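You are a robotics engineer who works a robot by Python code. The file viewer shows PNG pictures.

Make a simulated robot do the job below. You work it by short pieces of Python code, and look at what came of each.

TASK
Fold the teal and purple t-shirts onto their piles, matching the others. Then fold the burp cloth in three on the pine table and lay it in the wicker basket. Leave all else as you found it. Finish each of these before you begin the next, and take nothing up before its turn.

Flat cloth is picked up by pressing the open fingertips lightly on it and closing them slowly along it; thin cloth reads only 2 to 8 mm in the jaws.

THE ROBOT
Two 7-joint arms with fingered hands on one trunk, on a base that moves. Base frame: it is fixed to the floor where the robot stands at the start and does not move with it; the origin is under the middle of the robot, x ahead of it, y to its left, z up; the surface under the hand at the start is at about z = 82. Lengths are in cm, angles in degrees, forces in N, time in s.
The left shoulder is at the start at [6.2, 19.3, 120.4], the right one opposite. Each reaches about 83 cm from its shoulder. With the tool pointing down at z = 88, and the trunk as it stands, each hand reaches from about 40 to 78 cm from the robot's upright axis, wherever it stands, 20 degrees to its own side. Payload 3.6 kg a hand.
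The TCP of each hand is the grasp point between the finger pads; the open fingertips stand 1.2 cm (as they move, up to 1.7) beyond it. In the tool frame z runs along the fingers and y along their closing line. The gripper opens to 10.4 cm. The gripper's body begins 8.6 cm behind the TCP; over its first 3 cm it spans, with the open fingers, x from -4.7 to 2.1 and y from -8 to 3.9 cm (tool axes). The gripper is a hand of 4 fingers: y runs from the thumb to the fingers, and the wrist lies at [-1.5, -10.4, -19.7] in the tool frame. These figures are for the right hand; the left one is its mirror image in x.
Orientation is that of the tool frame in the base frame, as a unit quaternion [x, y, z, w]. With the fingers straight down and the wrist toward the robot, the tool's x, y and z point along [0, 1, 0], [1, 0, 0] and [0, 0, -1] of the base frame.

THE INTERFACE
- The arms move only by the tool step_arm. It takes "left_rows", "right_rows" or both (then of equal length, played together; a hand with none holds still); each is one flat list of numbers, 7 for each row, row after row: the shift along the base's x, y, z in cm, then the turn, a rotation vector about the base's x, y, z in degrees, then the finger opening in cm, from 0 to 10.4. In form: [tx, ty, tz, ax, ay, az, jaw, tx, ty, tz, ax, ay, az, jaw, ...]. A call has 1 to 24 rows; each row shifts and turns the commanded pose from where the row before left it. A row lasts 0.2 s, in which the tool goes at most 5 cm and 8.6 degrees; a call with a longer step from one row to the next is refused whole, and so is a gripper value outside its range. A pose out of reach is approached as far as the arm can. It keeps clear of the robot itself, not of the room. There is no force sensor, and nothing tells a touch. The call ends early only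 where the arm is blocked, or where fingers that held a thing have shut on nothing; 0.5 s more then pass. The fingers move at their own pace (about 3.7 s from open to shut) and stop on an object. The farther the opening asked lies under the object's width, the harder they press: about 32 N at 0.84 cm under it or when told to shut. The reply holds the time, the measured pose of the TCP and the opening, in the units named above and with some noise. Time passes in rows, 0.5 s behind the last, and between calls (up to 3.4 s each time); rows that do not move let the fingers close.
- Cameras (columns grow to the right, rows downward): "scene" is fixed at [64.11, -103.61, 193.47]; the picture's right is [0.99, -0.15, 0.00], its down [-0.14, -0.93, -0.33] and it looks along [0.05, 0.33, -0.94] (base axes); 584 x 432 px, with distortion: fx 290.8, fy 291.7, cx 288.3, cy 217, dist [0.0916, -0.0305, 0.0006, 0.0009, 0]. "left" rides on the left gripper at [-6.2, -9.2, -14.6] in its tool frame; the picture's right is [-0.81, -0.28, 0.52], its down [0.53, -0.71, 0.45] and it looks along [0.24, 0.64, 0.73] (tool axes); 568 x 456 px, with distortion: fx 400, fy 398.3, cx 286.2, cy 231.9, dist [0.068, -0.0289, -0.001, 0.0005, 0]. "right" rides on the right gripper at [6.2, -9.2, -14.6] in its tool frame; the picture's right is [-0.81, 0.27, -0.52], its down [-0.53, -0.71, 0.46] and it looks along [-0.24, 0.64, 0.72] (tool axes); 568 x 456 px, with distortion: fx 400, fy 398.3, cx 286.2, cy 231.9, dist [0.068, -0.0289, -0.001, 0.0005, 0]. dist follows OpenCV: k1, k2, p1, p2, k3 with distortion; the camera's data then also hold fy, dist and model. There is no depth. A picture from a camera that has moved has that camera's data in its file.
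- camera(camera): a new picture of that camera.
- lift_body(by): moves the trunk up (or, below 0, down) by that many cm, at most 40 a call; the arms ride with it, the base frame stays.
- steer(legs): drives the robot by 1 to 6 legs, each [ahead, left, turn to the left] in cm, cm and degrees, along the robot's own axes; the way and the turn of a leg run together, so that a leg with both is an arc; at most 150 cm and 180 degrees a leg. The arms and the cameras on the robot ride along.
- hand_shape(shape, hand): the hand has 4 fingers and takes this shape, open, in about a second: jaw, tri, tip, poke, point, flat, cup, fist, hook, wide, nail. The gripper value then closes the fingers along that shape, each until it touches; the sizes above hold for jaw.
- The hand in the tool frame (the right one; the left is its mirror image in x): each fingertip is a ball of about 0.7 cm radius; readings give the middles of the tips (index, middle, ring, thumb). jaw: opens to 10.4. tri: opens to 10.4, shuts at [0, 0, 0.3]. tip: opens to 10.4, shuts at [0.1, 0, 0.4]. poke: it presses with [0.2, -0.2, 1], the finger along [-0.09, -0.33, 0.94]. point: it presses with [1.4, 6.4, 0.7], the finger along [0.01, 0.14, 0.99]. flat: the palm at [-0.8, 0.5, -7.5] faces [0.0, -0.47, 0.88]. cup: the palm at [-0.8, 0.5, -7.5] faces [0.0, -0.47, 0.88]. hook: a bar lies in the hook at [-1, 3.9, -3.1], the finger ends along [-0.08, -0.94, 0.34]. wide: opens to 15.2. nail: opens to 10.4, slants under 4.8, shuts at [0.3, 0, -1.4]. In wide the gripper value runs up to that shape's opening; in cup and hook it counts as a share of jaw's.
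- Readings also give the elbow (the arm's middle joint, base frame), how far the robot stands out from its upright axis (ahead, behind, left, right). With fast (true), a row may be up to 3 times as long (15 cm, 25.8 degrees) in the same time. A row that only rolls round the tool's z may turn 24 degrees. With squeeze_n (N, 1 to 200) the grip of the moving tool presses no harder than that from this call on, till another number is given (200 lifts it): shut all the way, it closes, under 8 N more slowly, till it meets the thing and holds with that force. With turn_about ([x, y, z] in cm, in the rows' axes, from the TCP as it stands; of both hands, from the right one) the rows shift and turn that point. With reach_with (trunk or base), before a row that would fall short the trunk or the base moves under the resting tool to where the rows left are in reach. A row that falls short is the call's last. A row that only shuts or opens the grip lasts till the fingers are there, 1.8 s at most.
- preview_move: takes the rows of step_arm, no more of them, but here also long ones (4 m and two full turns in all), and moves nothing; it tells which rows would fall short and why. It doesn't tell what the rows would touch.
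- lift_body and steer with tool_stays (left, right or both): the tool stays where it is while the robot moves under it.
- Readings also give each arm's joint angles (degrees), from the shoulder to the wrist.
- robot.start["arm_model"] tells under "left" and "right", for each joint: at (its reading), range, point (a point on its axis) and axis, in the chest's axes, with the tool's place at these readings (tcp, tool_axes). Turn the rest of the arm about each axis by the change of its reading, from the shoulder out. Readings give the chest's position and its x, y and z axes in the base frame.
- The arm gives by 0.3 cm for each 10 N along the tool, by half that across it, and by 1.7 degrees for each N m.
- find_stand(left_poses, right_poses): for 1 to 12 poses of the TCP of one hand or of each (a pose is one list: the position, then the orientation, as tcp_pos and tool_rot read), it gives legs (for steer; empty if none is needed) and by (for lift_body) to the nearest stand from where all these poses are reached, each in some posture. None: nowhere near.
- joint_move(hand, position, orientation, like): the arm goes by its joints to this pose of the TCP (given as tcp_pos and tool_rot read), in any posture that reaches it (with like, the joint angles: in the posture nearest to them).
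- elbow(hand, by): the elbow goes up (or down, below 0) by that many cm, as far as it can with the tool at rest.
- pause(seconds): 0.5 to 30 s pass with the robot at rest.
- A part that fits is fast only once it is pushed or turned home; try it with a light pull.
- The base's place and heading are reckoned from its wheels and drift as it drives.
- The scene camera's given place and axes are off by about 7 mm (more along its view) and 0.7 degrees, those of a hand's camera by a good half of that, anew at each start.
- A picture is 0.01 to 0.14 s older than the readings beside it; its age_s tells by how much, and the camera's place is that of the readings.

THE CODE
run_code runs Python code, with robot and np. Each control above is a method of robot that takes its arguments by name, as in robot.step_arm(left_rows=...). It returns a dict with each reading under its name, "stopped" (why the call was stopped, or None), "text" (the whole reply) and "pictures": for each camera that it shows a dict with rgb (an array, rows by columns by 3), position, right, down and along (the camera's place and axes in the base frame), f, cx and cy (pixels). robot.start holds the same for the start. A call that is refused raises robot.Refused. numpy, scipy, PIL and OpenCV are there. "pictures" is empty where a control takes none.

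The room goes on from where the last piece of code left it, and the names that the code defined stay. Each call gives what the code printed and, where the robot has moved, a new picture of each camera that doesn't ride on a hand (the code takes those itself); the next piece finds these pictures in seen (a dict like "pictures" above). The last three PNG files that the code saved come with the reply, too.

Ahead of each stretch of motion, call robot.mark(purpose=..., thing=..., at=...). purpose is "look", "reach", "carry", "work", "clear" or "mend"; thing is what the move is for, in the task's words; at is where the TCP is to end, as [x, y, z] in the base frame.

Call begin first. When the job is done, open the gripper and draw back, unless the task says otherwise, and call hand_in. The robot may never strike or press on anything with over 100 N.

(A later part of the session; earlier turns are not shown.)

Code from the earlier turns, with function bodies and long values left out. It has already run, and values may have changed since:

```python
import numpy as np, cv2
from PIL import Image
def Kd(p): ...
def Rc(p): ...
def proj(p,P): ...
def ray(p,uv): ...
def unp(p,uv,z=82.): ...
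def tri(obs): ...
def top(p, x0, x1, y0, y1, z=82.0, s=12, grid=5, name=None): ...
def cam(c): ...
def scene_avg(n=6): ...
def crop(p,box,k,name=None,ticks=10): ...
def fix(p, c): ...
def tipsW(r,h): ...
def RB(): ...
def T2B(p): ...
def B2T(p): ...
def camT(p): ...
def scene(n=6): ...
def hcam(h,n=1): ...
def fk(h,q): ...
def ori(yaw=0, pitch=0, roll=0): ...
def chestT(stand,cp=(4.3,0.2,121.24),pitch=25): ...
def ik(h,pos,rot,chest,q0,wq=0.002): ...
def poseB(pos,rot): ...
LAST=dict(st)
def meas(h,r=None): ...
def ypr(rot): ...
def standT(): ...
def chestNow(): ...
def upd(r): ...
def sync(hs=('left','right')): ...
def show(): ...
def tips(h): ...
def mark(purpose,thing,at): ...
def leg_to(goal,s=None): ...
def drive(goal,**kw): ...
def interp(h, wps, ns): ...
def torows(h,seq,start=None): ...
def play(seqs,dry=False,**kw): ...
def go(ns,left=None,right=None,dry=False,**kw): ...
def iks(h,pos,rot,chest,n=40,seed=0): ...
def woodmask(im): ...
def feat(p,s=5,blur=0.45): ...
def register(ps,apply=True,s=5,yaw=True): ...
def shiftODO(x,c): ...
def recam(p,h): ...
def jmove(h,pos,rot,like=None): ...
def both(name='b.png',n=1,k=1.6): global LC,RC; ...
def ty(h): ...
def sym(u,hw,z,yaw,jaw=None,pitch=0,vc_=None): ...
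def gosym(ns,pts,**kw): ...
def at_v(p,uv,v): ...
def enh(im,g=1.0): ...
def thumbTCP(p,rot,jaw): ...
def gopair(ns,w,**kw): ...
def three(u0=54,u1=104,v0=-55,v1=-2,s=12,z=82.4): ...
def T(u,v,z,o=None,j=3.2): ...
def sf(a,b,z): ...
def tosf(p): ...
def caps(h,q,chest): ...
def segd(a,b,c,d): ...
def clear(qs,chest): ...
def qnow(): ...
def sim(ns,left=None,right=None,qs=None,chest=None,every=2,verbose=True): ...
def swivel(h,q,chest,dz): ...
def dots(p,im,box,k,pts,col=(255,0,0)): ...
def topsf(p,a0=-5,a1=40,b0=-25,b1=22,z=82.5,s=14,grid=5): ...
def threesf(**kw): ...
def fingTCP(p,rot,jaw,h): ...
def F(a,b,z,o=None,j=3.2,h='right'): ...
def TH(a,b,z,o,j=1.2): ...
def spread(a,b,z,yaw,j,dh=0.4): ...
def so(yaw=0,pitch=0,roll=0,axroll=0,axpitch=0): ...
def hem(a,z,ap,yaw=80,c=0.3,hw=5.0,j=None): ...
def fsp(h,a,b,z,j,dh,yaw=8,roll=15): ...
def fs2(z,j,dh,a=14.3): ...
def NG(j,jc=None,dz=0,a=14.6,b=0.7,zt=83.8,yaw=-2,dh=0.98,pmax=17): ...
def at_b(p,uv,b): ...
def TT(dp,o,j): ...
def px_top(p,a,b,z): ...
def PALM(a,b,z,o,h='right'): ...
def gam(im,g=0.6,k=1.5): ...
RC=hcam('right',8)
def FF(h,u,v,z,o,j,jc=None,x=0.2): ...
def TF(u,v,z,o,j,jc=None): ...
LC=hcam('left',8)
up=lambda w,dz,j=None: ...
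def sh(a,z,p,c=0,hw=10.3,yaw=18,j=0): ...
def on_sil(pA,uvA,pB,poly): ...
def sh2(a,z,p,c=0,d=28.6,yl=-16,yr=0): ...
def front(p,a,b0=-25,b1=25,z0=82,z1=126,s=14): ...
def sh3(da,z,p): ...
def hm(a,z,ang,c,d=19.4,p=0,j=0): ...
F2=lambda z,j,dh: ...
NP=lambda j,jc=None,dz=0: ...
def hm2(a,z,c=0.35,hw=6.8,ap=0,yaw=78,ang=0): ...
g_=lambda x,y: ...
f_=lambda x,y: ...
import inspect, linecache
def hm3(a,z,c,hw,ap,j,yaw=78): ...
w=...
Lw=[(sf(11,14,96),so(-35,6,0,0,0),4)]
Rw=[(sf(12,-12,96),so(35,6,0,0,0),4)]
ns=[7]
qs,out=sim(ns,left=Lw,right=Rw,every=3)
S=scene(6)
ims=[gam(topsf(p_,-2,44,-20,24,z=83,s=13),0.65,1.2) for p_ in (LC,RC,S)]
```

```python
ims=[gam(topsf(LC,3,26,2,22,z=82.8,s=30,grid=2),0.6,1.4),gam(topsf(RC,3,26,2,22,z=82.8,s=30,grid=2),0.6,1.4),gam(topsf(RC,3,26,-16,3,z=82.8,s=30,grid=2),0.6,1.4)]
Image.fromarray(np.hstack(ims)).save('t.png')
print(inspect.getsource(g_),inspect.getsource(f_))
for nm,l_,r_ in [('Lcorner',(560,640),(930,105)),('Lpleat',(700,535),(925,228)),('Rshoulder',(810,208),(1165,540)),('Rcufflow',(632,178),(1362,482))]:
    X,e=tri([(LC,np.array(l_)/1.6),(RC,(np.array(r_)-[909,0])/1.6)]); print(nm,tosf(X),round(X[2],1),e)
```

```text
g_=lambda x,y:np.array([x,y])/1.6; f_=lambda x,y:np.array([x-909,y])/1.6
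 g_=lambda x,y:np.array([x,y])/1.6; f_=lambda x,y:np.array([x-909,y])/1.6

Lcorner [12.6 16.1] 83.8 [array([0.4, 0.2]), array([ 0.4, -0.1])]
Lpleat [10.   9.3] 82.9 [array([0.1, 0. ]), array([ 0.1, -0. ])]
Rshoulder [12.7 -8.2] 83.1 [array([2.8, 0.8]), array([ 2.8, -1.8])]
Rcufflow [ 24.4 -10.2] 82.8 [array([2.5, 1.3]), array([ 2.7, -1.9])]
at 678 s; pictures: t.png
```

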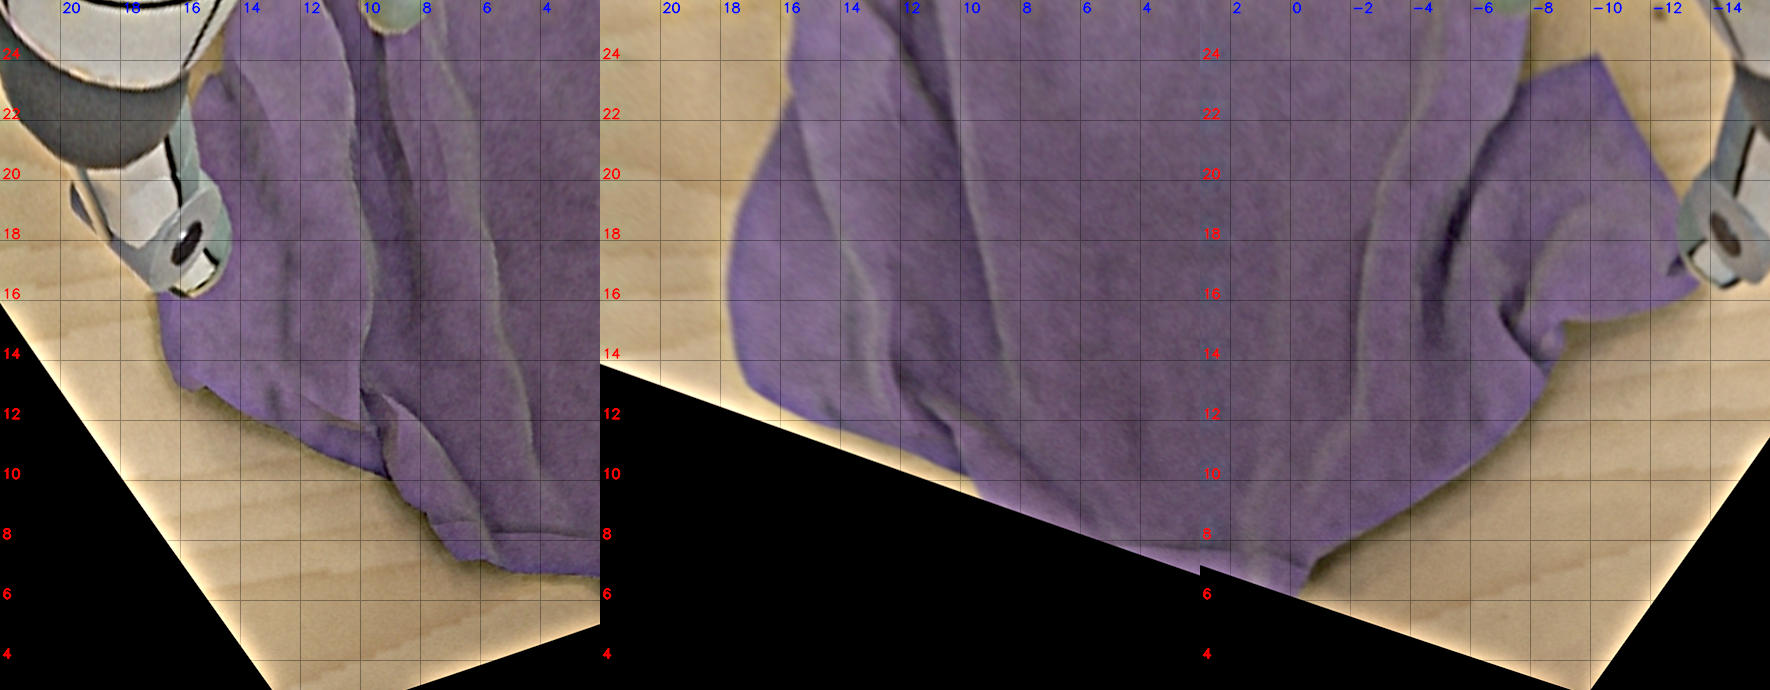

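```python
a_=gam(crop(LC,(250,270,560,420),4.5),0.55,1.5); b_=gam(crop(RC,(190,70,330,180),6.136),0.55,1.5)
Image.fromarray(a_).save('c.png'); Image.fromarray(b_).save('d.png')
import re
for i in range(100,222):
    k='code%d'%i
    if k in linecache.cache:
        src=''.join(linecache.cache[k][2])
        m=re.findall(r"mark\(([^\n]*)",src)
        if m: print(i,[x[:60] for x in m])
```

```text
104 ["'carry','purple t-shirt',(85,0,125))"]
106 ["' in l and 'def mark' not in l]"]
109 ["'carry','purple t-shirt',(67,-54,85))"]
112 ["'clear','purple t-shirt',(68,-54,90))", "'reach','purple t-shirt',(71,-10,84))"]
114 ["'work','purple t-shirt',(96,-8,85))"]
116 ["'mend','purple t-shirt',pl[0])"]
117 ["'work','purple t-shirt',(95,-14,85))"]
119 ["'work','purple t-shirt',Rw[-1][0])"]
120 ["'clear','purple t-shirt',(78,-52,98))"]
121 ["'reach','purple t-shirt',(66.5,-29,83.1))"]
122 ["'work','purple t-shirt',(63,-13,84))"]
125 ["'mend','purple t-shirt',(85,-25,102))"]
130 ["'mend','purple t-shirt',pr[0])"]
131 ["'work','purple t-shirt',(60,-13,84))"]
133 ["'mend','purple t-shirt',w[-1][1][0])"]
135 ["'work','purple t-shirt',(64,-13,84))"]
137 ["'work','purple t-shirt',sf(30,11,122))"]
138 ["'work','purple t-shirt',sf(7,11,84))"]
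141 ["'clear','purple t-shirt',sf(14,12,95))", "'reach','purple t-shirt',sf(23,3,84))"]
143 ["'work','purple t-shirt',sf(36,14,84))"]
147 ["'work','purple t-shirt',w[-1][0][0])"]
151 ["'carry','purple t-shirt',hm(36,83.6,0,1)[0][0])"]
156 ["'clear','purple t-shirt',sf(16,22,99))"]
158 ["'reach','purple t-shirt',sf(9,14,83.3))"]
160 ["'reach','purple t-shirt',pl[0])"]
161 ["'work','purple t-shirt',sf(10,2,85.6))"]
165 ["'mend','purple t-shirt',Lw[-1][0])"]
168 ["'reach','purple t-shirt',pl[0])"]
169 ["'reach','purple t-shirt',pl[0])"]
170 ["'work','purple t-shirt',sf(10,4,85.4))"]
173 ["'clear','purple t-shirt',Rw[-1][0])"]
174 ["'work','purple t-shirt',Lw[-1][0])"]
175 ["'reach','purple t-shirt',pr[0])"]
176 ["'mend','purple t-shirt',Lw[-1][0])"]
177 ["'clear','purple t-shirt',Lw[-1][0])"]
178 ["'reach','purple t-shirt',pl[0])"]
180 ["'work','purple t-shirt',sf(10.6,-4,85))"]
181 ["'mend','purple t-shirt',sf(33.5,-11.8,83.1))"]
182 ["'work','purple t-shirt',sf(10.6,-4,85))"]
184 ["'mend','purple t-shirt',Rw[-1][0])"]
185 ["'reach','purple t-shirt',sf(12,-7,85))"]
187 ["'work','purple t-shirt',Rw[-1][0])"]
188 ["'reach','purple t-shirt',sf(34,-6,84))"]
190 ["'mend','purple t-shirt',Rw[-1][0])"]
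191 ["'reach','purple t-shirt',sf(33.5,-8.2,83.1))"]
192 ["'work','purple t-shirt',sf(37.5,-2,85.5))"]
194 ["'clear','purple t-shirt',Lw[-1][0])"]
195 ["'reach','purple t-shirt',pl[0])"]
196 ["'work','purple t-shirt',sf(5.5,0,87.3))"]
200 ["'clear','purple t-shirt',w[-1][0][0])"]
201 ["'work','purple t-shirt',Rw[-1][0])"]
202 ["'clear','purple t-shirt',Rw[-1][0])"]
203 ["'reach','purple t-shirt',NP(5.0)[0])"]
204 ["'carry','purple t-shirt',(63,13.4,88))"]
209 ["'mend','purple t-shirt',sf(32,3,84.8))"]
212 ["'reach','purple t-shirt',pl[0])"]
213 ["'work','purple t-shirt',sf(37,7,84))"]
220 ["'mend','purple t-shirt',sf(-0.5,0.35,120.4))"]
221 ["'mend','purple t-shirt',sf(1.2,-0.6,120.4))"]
at 678 s; pictures: c.png, d.png
```

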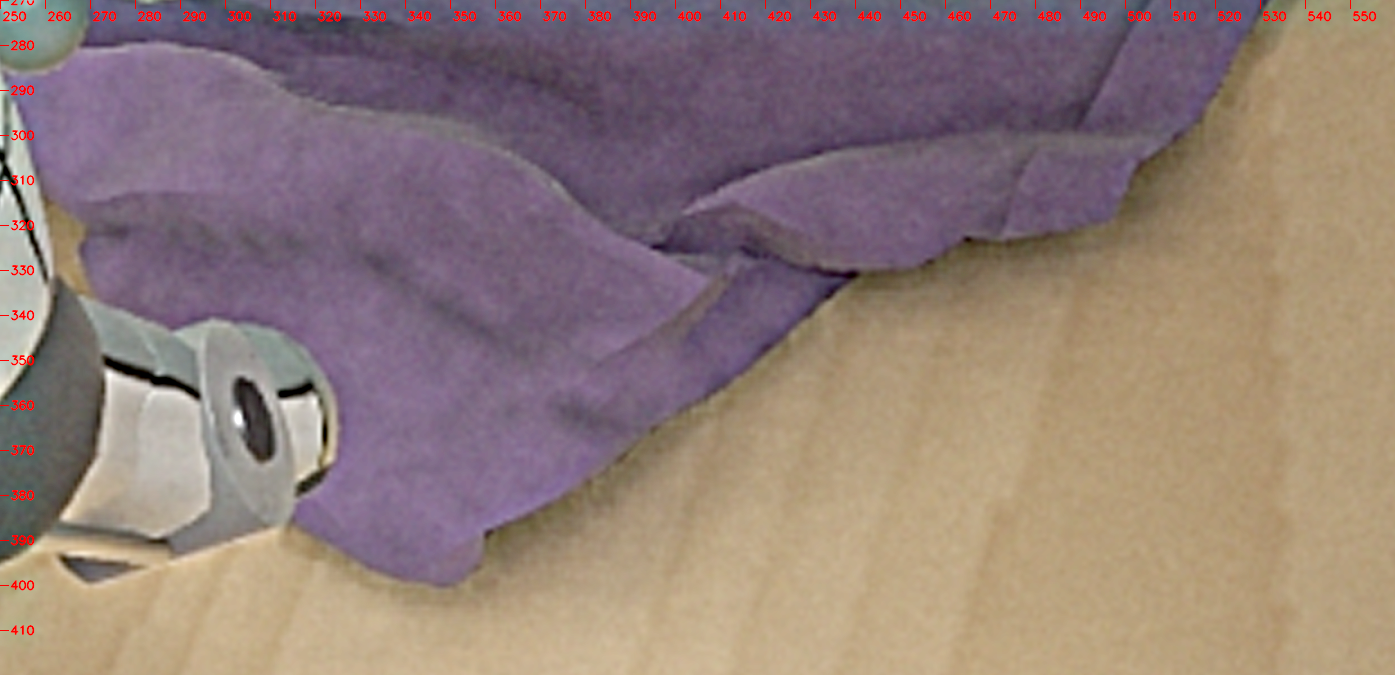

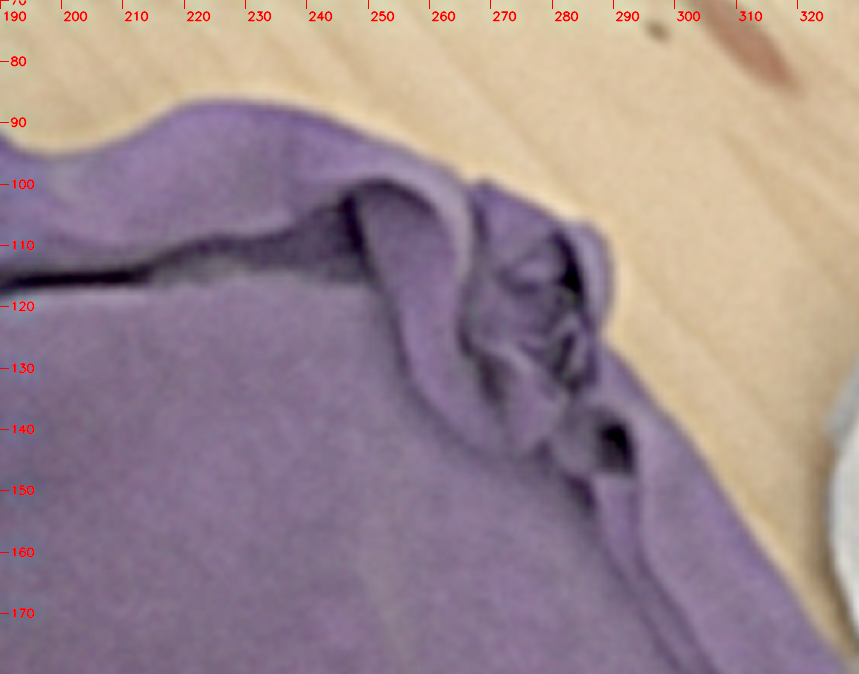

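```python
pl=(sf(13.6,12.5,83.1),so(-5,0,0,-4),3.0); pr=(sf(13.8,-5.4,83.08),so(25),3.2)
Lw=[up(pl,3.5),up(pl,1.6)]; Rw=[up(pr,3.5),up(pr,1.6)]
ns=[6,2]
qs,out=sim(ns+[2],Lw+[pl],Rw+[pr],every=2)
assert max(o_[4] for o_ in out)<0.3 and min(o_[1] for o_ in out)>1
mark('reach','purple t-shirt',pl[0])
go(ns,Lw,Rw); both('b.png',3)
Image.fromarray(gam(np.array(Image.open('b.png')),0.65,1.2)).save('b.png')
def ovl(p_,h_,pose,k=2.2,box=None):
    im=p_['rgb'].copy(); im=cv2.resize(gam(im,0.65,1.2),None,fx=k,fy=k,interpolation=cv2.INTER_CUBIC)
    j=pose[2]; sg=1 if h_=='right' else -1
    T=np.array([[0.6*sg,j/2+0.7,0.35],[-1.1*sg,j/2+0.7,0.4],[-2.75*sg,j/2+0.8,0],[0,-j/2-0.7,0.3]])
    P=pose[0]+pose[1].apply(T)
    for q_ in proj(p_,P): cv2.circle(im,(int(q_[0]*k),int(q_[1]*k)),6,(255,255,0),1)
    return im if box is None else im[int(box[1]*k):int(box[3]*k),int(box[0]*k):int(box[2]*k)]
Image.fromarray(np.hstack([ovl(LC,'left',pl,box=(150,130,568,456)),ovl(RC,'right',pr,box=(0,130,418,456))])).save('a.png')
```

```text
1:16.2 fing-fing e0.0 low98palm | 3:11.4 cam-cam e0.0 low94palm | 5:7.8 cam-cam e0.0 low92palm | 7:7.8 cam-cam e0.0 low90palm | 9:7.8 cam-cam e0.0 low88palm
{'left': [50, 57, -52, 125, 25, -65, 58], 'right': [91, 34, -98, 118, 25, -68, 75]}
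left [ 73.63 -12.5   84.61] [-14.    0.1  -4.3] jaw 3.06 err [ 0.01 -0.05 -0.09] q [52, 58, -52, 127, 28, -66, 59] elb [ 50.  18. 105.]
right [ 70.94 -30.09  84.68] [15.7 -0.2  0.1] jaw 3.26 err [-0.01  0.06  0.  ] q [92, 34, -97, 120, 28, -70, 74] elb [ 54. -62. 109.]
stand [ 28.1 -23.9  -7.7] chest [ 32.3 -24.5 121.3] t 679.8
at 680 s; pictures: scene, b.png, a.png
```

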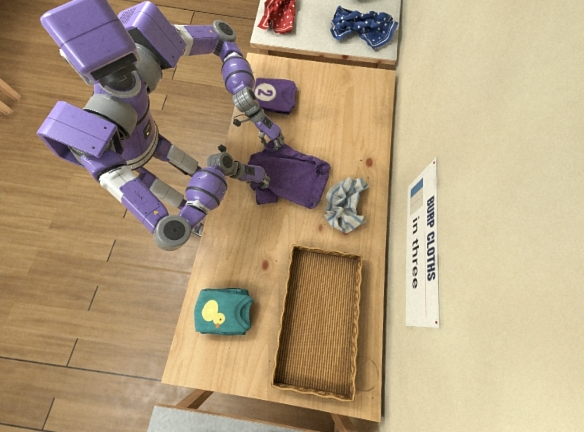

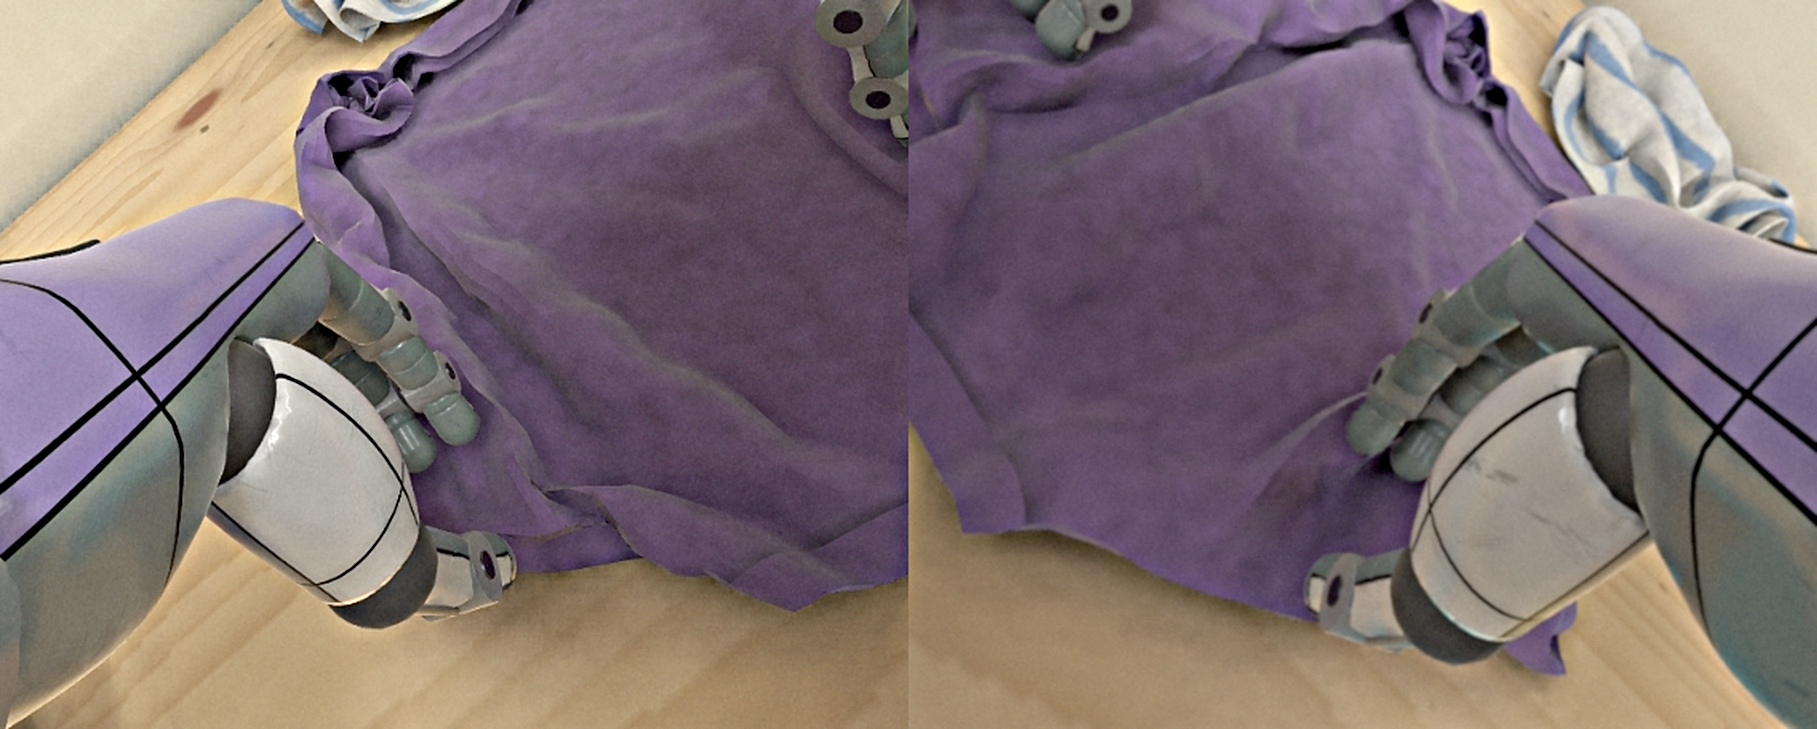

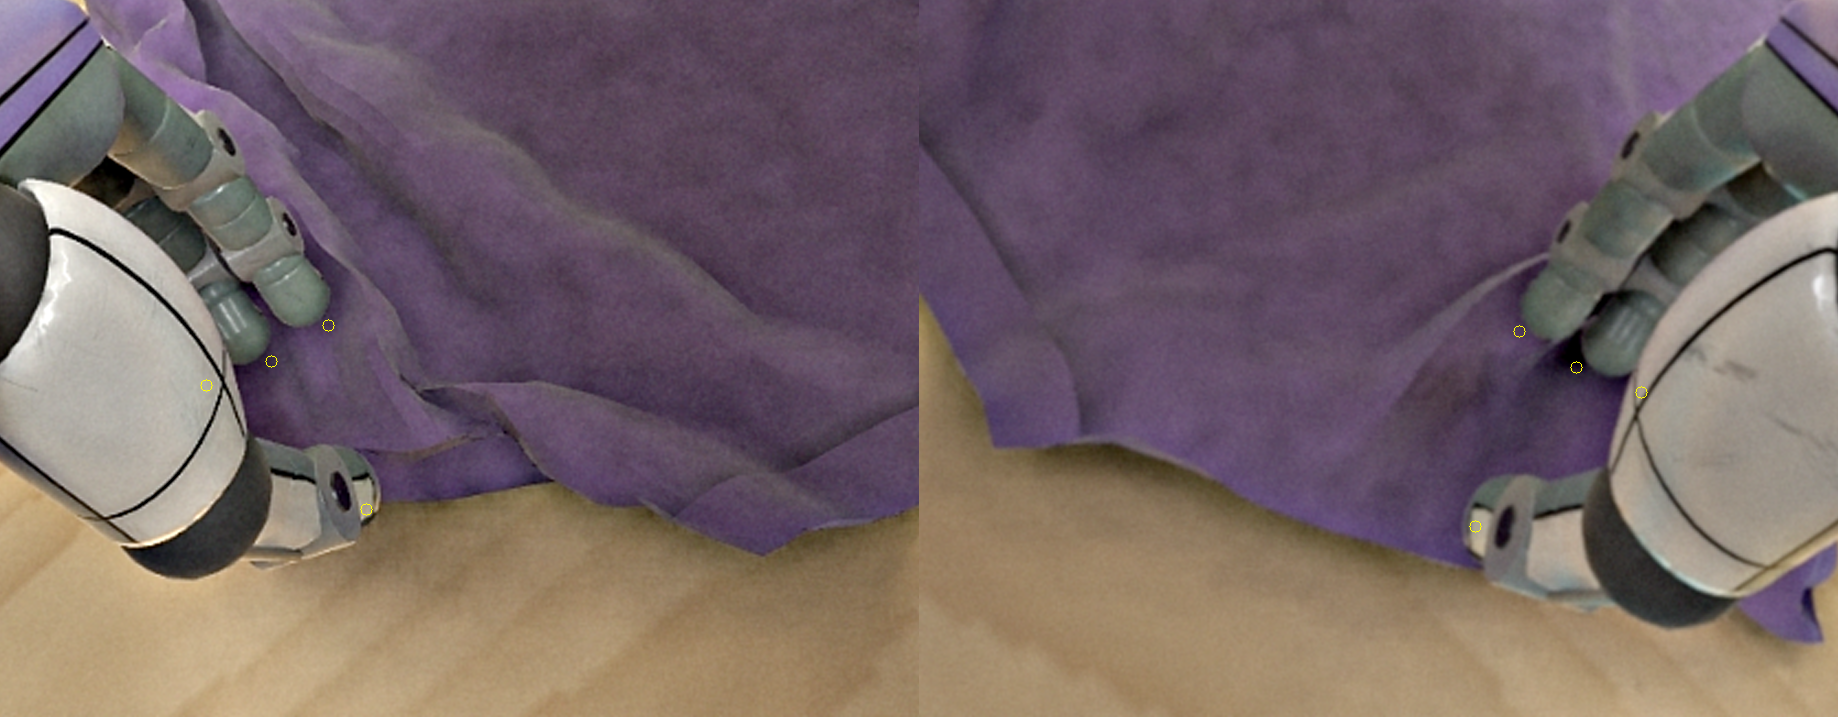

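```python
show()
pl=(sf(14.3,12.5,83.1),so(-5,0,0,-4),3.0); pr=(sf(13.9,-5.4,83.08),so(25),3.2)
go([3,9,3],left=[pl,(pl[0]+[0,0,.05],None,0),(None,)],right=[pr,(pr[0]+[0,0,.05],None,0),(None,)],squeeze_n=20)
print(LAST['left_fingertips'],LAST['right_fingertips'])
Lw=[(sf(14.6,13.2,91),so(-10,3,0,0),0)]; Rw=[(sf(14.2,-7.2,91),so(16,3),0)]
mark('mend','purple t-shirt',sf(8,-10,84))
go([6],Lw,Rw); both('b.png',3); Image.fromarray(gam(np.array(Image.open('b.png')),0.65,1.2)).save('b.png')
print(LAST['left_fingertips'],LAST['right_fingertips'])
S=scene(8); Image.fromarray(gam(crop(S,(235,120,345,225),8),0.65,1.2)).save('c.png')
```

```text
left [ 73.63 -12.5   84.61] [-14.    0.1  -4.3] jaw 3.06 err [ 0.01 -0.05 -0.09] q [52, 58, -52, 127, 28, -66, 59] elb [ 50.  18. 105.]
right [ 70.94 -30.09  84.68] [15.7 -0.2  0.1] jaw 3.26 err [-0.01  0.06  0.  ] q [92, 34, -97, 120, 28, -70, 74] elb [ 54. -62. 109.]
stand [ 28.1 -23.9  -7.7] chest [ 32.3 -24.5 121.3] t 679.8
left [ 74.43 -12.69  83.37] [-14.1   0.4  -4.3] jaw 0.4 err [ 0.12 -0.13  0.22] q [52, 57, -53, 124, 26, -64, 58] elb [ 50.  18. 104.]
right [ 71.07 -30.13  83.32] [15.6 -0.   0. ] jaw 0.49 err [0.02 0.04 0.19] q [90, 34, -98, 118, 26, -68, 74] elb [ 54. -62. 108.]
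stand [ 28.1 -23.9  -7.7] chest [ 32.2 -24.5 121.3] t 683.8
[[-0.53, 0.92, 0.44], [1.14, 0.7, 0.24], [2.77, 0.38, -0.02], [0.03, -0.36, 0.07]] [[0.67, 1.07, 0.44], [-1.14, 0.92, 0.24], [-2.85, 0.65, 0.03], [0.22, -0.36, 0.1]]
left [ 74.77 -11.95  91.06] [-19.2   2.7  -0.3] jaw 0.36 err [ 0.05 -0.03  0.06] q [59, 61, -49, 132, 35, -72, 52] elb [ 51.  19. 108.]
right [ 71.05 -32.01  91.01] [6.6 2.8 0.2] jaw 0.49 err [-0.01 -0.02  0.01] q [97, 36, -92, 128, 31, -81, 82] elb [ 55. -63. 112.]
stand [ 28.1 -23.9  -7.7] chest [ 32.3 -24.5 121.3] t 685.6
[[-0.57, 0.81, 0.41], [1.17, 0.61, 0.29], [2.8, 0.23, -0.09], [0.03, -0.36, 0.07]] [[0.53, 1.05, 0.38], [-1.13, 0.81, 0.26], [-2.83, 0.5, 0.15], [0.16, -0.29, 0.01]]
at 686 s; pictures: scene, b.png, c.png
```

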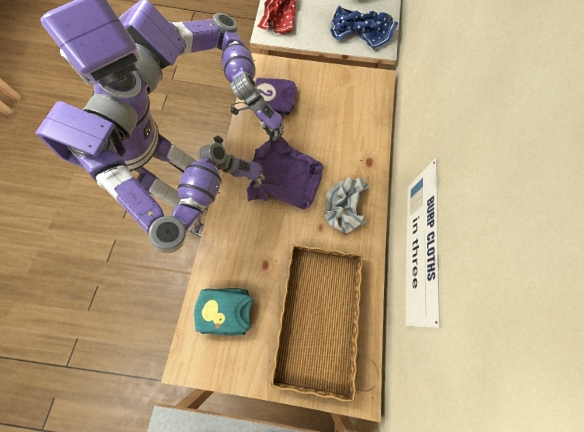

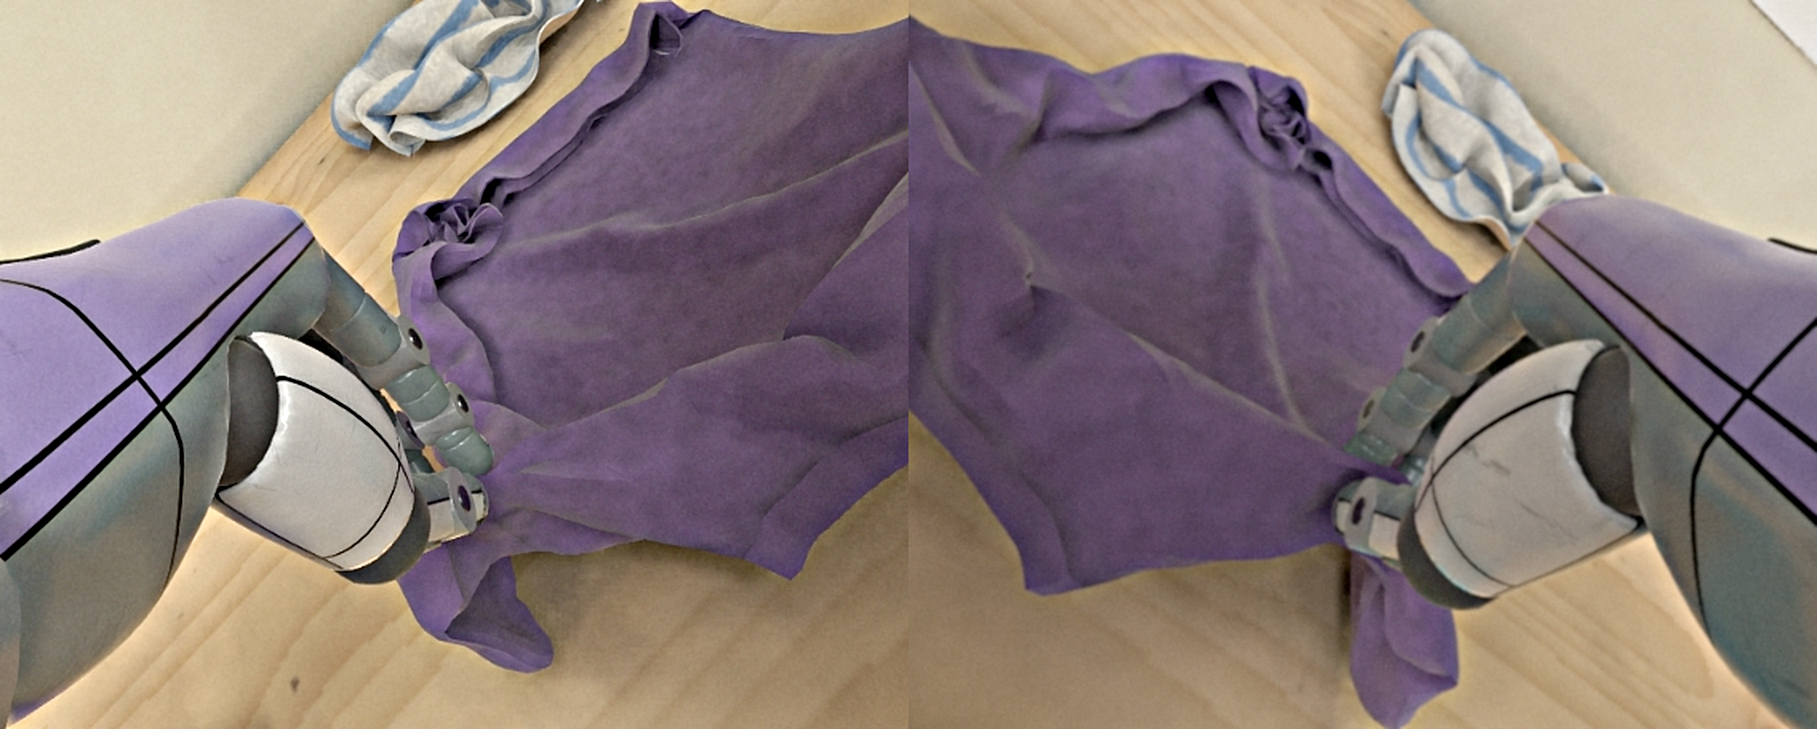

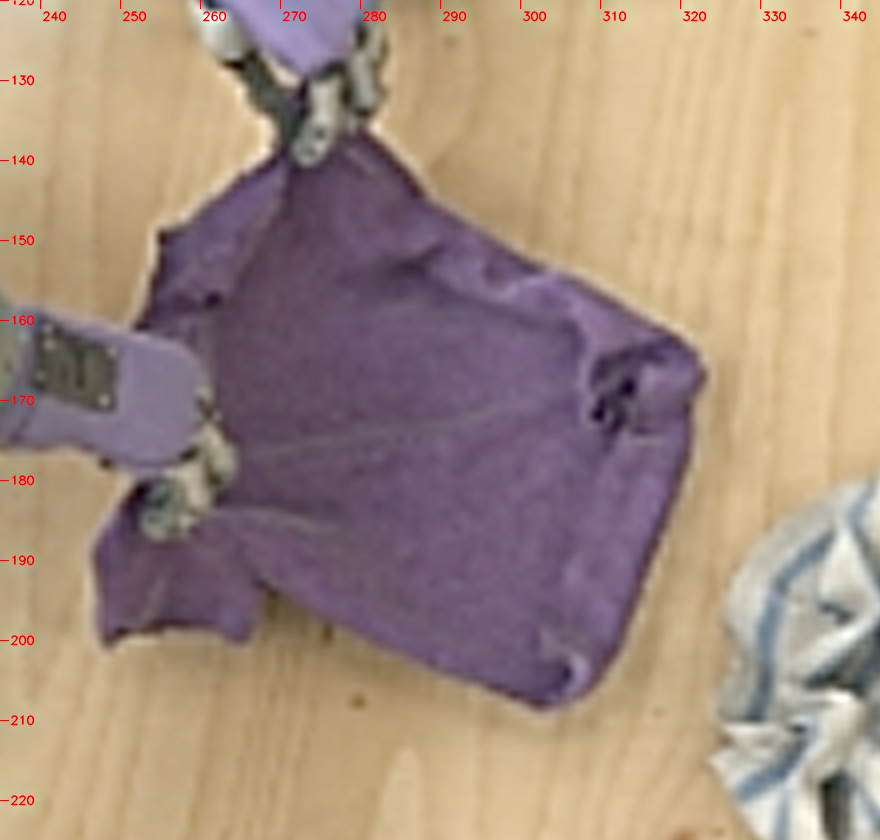

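```python
def sh3(a,z,p,c=2,d=22.5,y=8): return (sf(a,c+d/2,z),so(-y,p,0),0),(sf(a,c-d/2,z),so(y,p,0),0)
w=[sh3(21,101,4,c=2.5,d=21.8,y=10),sh3(28,112,8,c=1.5,d=22.5),sh3(32,120,10,c=0.8,d=22.8)]
ns=[5,5,5]
qs,out=sim(ns,[x[0] for x in w],[x[1] for x in w],every=3)
assert max(o_[4] for o_ in out)<0.3 and min(o_[1] for o_ in out)>1
mark('mend','purple t-shirt',sf(32,-10.6,120))
gopair(ns,w); both('b.png',3); S=scene(8); Image.fromarray(gam(crop(S,(270,70,370,225),6),0.65,1.2)).save('c.png')
Image.fromarray(gam(np.array(Image.open('b.png')),0.65,1.2)).save('b.png')
print(LAST['left_fingertips'],LAST['right_fingertips'])
```

```text
2:8.8 cam-cam e0.0 low102palm | 5:8.9 cam-cam e0.0 low105upper | 8:9.0 cam-cam e0.0 low108upper | 11:9.2 cam-cam e0.0 low111upper | 14:9.4 cam-cam e0.0 low113upper
{'left': [107, 35, -44, 92, 54, -92, 30], 'right': [125, 29, -73, 91, 61, -84, 53]}
left [ 91.81 -15.81 120.04] [-17.    9.6  -0.4] jaw 0.36 err [ 0.08 -0.12  0.04] q [107, 35, -44, 91, 54, -92, 30] elb [ 65.   7. 119.]
right [ 88.09 -38.2  120.07] [-1.1  9.9 -0. ] jaw 0.49 err [-0.   -0.    0.07] q [125, 29, -72, 90, 61, -85, 52] elb [ 58. -60. 126.]
stand [ 28.1 -23.9  -7.7] chest [ 32.3 -24.5 121.2] t 689.9
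[[-0.57, 0.81, 0.41], [1.17, 0.61, 0.29], [2.8, 0.23, -0.09], [0.03, -0.36, 0.07]] [[0.53, 1.05, 0.38], [-1.13, 0.81, 0.26], [-2.83, 0.5, 0.15], [0.16, -0.29, 0.01]]
at 692 s; pictures: scene, c.png, b.png
```

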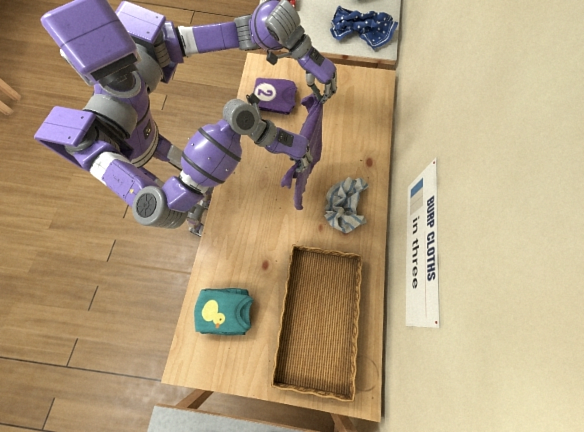

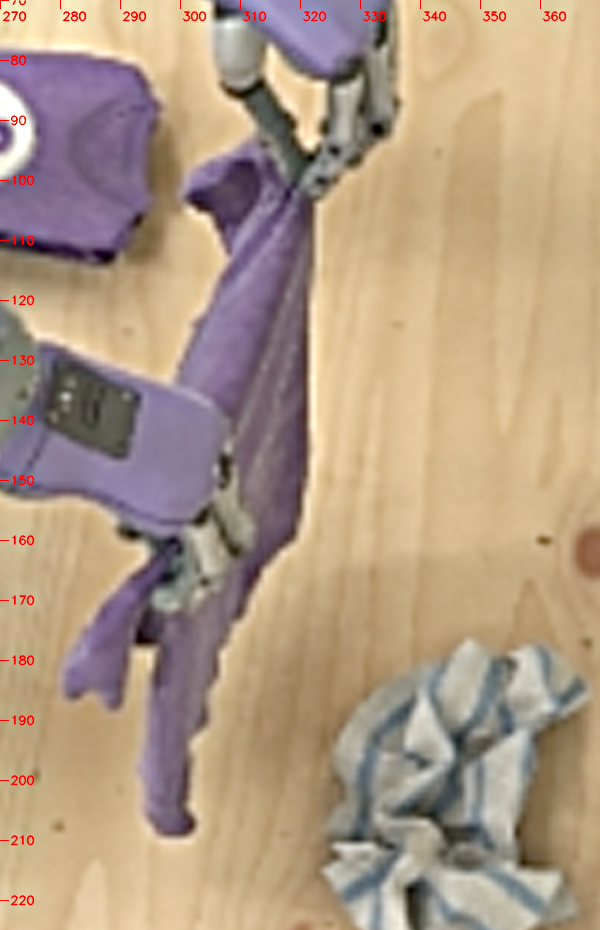

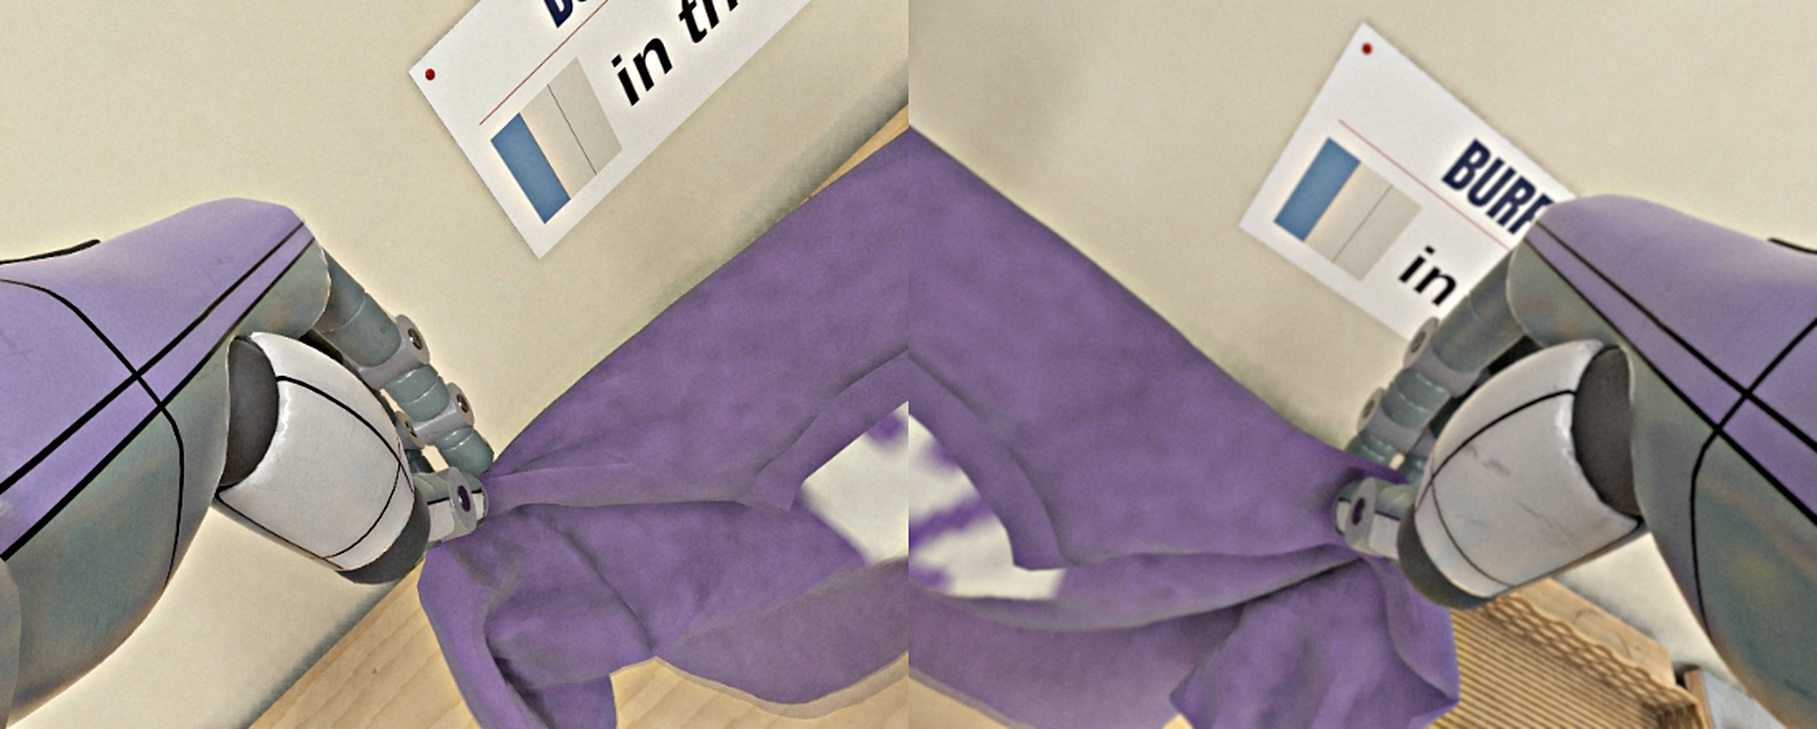

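```python
both('b.png',8)
Image.fromarray(np.hstack([gam(front(p_,31,z0=78,z1=124,s=18),0.6,1.3) for p_ in (LC,RC)])).save('a.png')
S=scene(24); Image.fromarray(gam(crop(S,(270,130,335,220),11),0.55,1.4)).save('c.png')
```

```text
at 692 s; pictures: b.png, a.png, c.png
```

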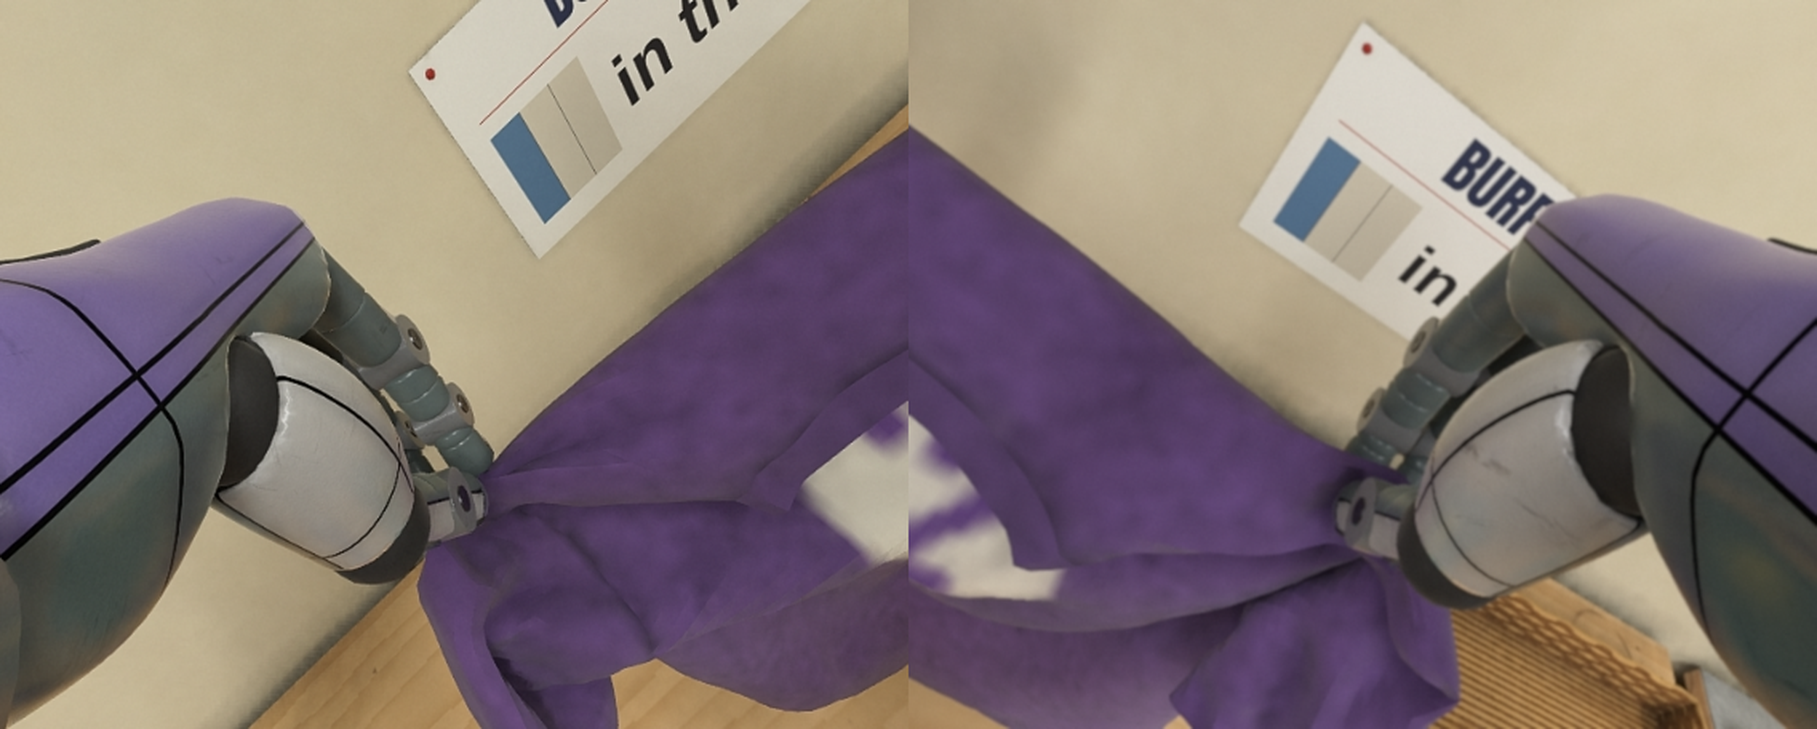

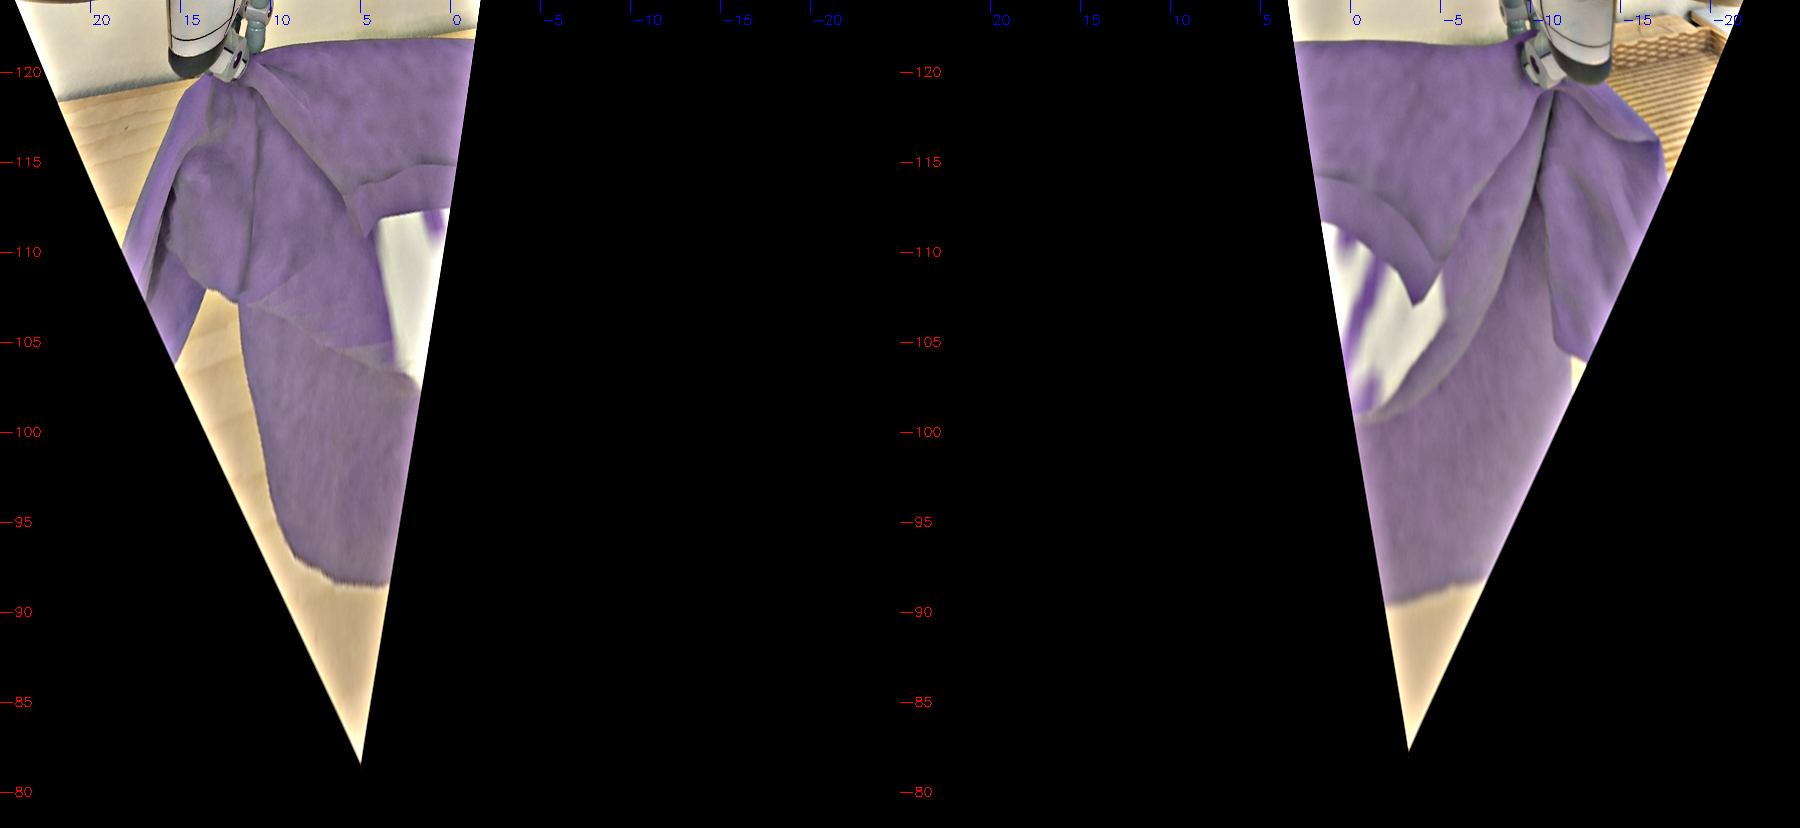

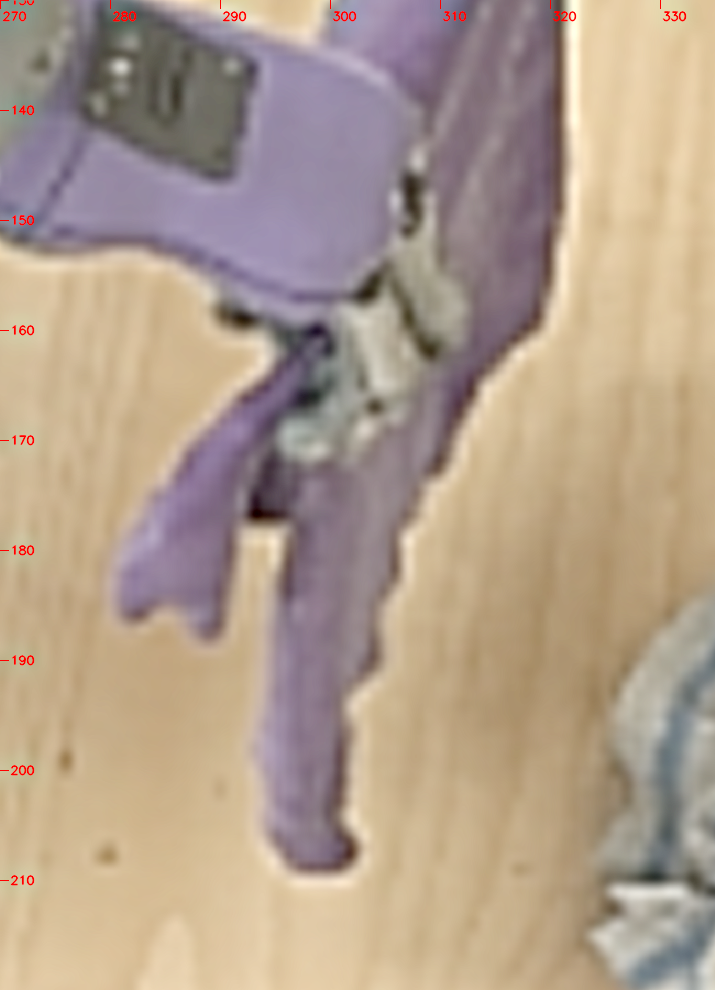

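```python
mark('mend','purple t-shirt',sf(32,-10.6,120))
w=[sh3(32+da,120+dz,10,c=0.8,d=22.5) for da,dz in[(-4,2),(3,-3),(-5,3),(3,-3),(-5,3),(3,-3),(1,-1),(1,-1),(1,-1),(1,-1)]]
gopair([1]*len(w),w,fast=True)
both('b.png',4)
Image.fromarray(np.hstack([gam(front(p_,32,z0=78,z1=124,s=14),0.6,1.3) for p_ in (LC,RC)])).save('a.png')
S=scene(16); Image.fromarray(gam(crop(S,(270,130,335,220),9),0.55,1.4)).save('c.png')
print(LAST['left_fingertips'],LAST['right_fingertips'])
```

```text
left [ 92.77 -16.08 118.99] [-16.9   9.8  -0.4] jaw 0.35 err [ 0.07 -0.08 -0.01] q [107, 35, -45, 90, 54, -90, 30] elb [ 65.   7. 119.]
right [ 89.1  -38.2  119.04] [-1.2  9.8  0.3] jaw 0.49 err [0.   0.   0.04] q [125, 28, -74, 89, 61, -82, 52] elb [ 58. -60. 126.]
stand [ 28.1 -23.9  -7.7] chest [ 32.4 -24.5 121.1] t 694.0
[[-0.57, 0.81, 0.41], [1.17, 0.61, 0.29], [2.8, 0.23, -0.09], [0.03, -0.36, 0.07]] [[0.53, 1.05, 0.38], [-1.13, 0.81, 0.26], [-2.83, 0.5, 0.15], [0.16, -0.29, 0.01]]
at 696 s; pictures: scene, b.png, a.png, c.png
```

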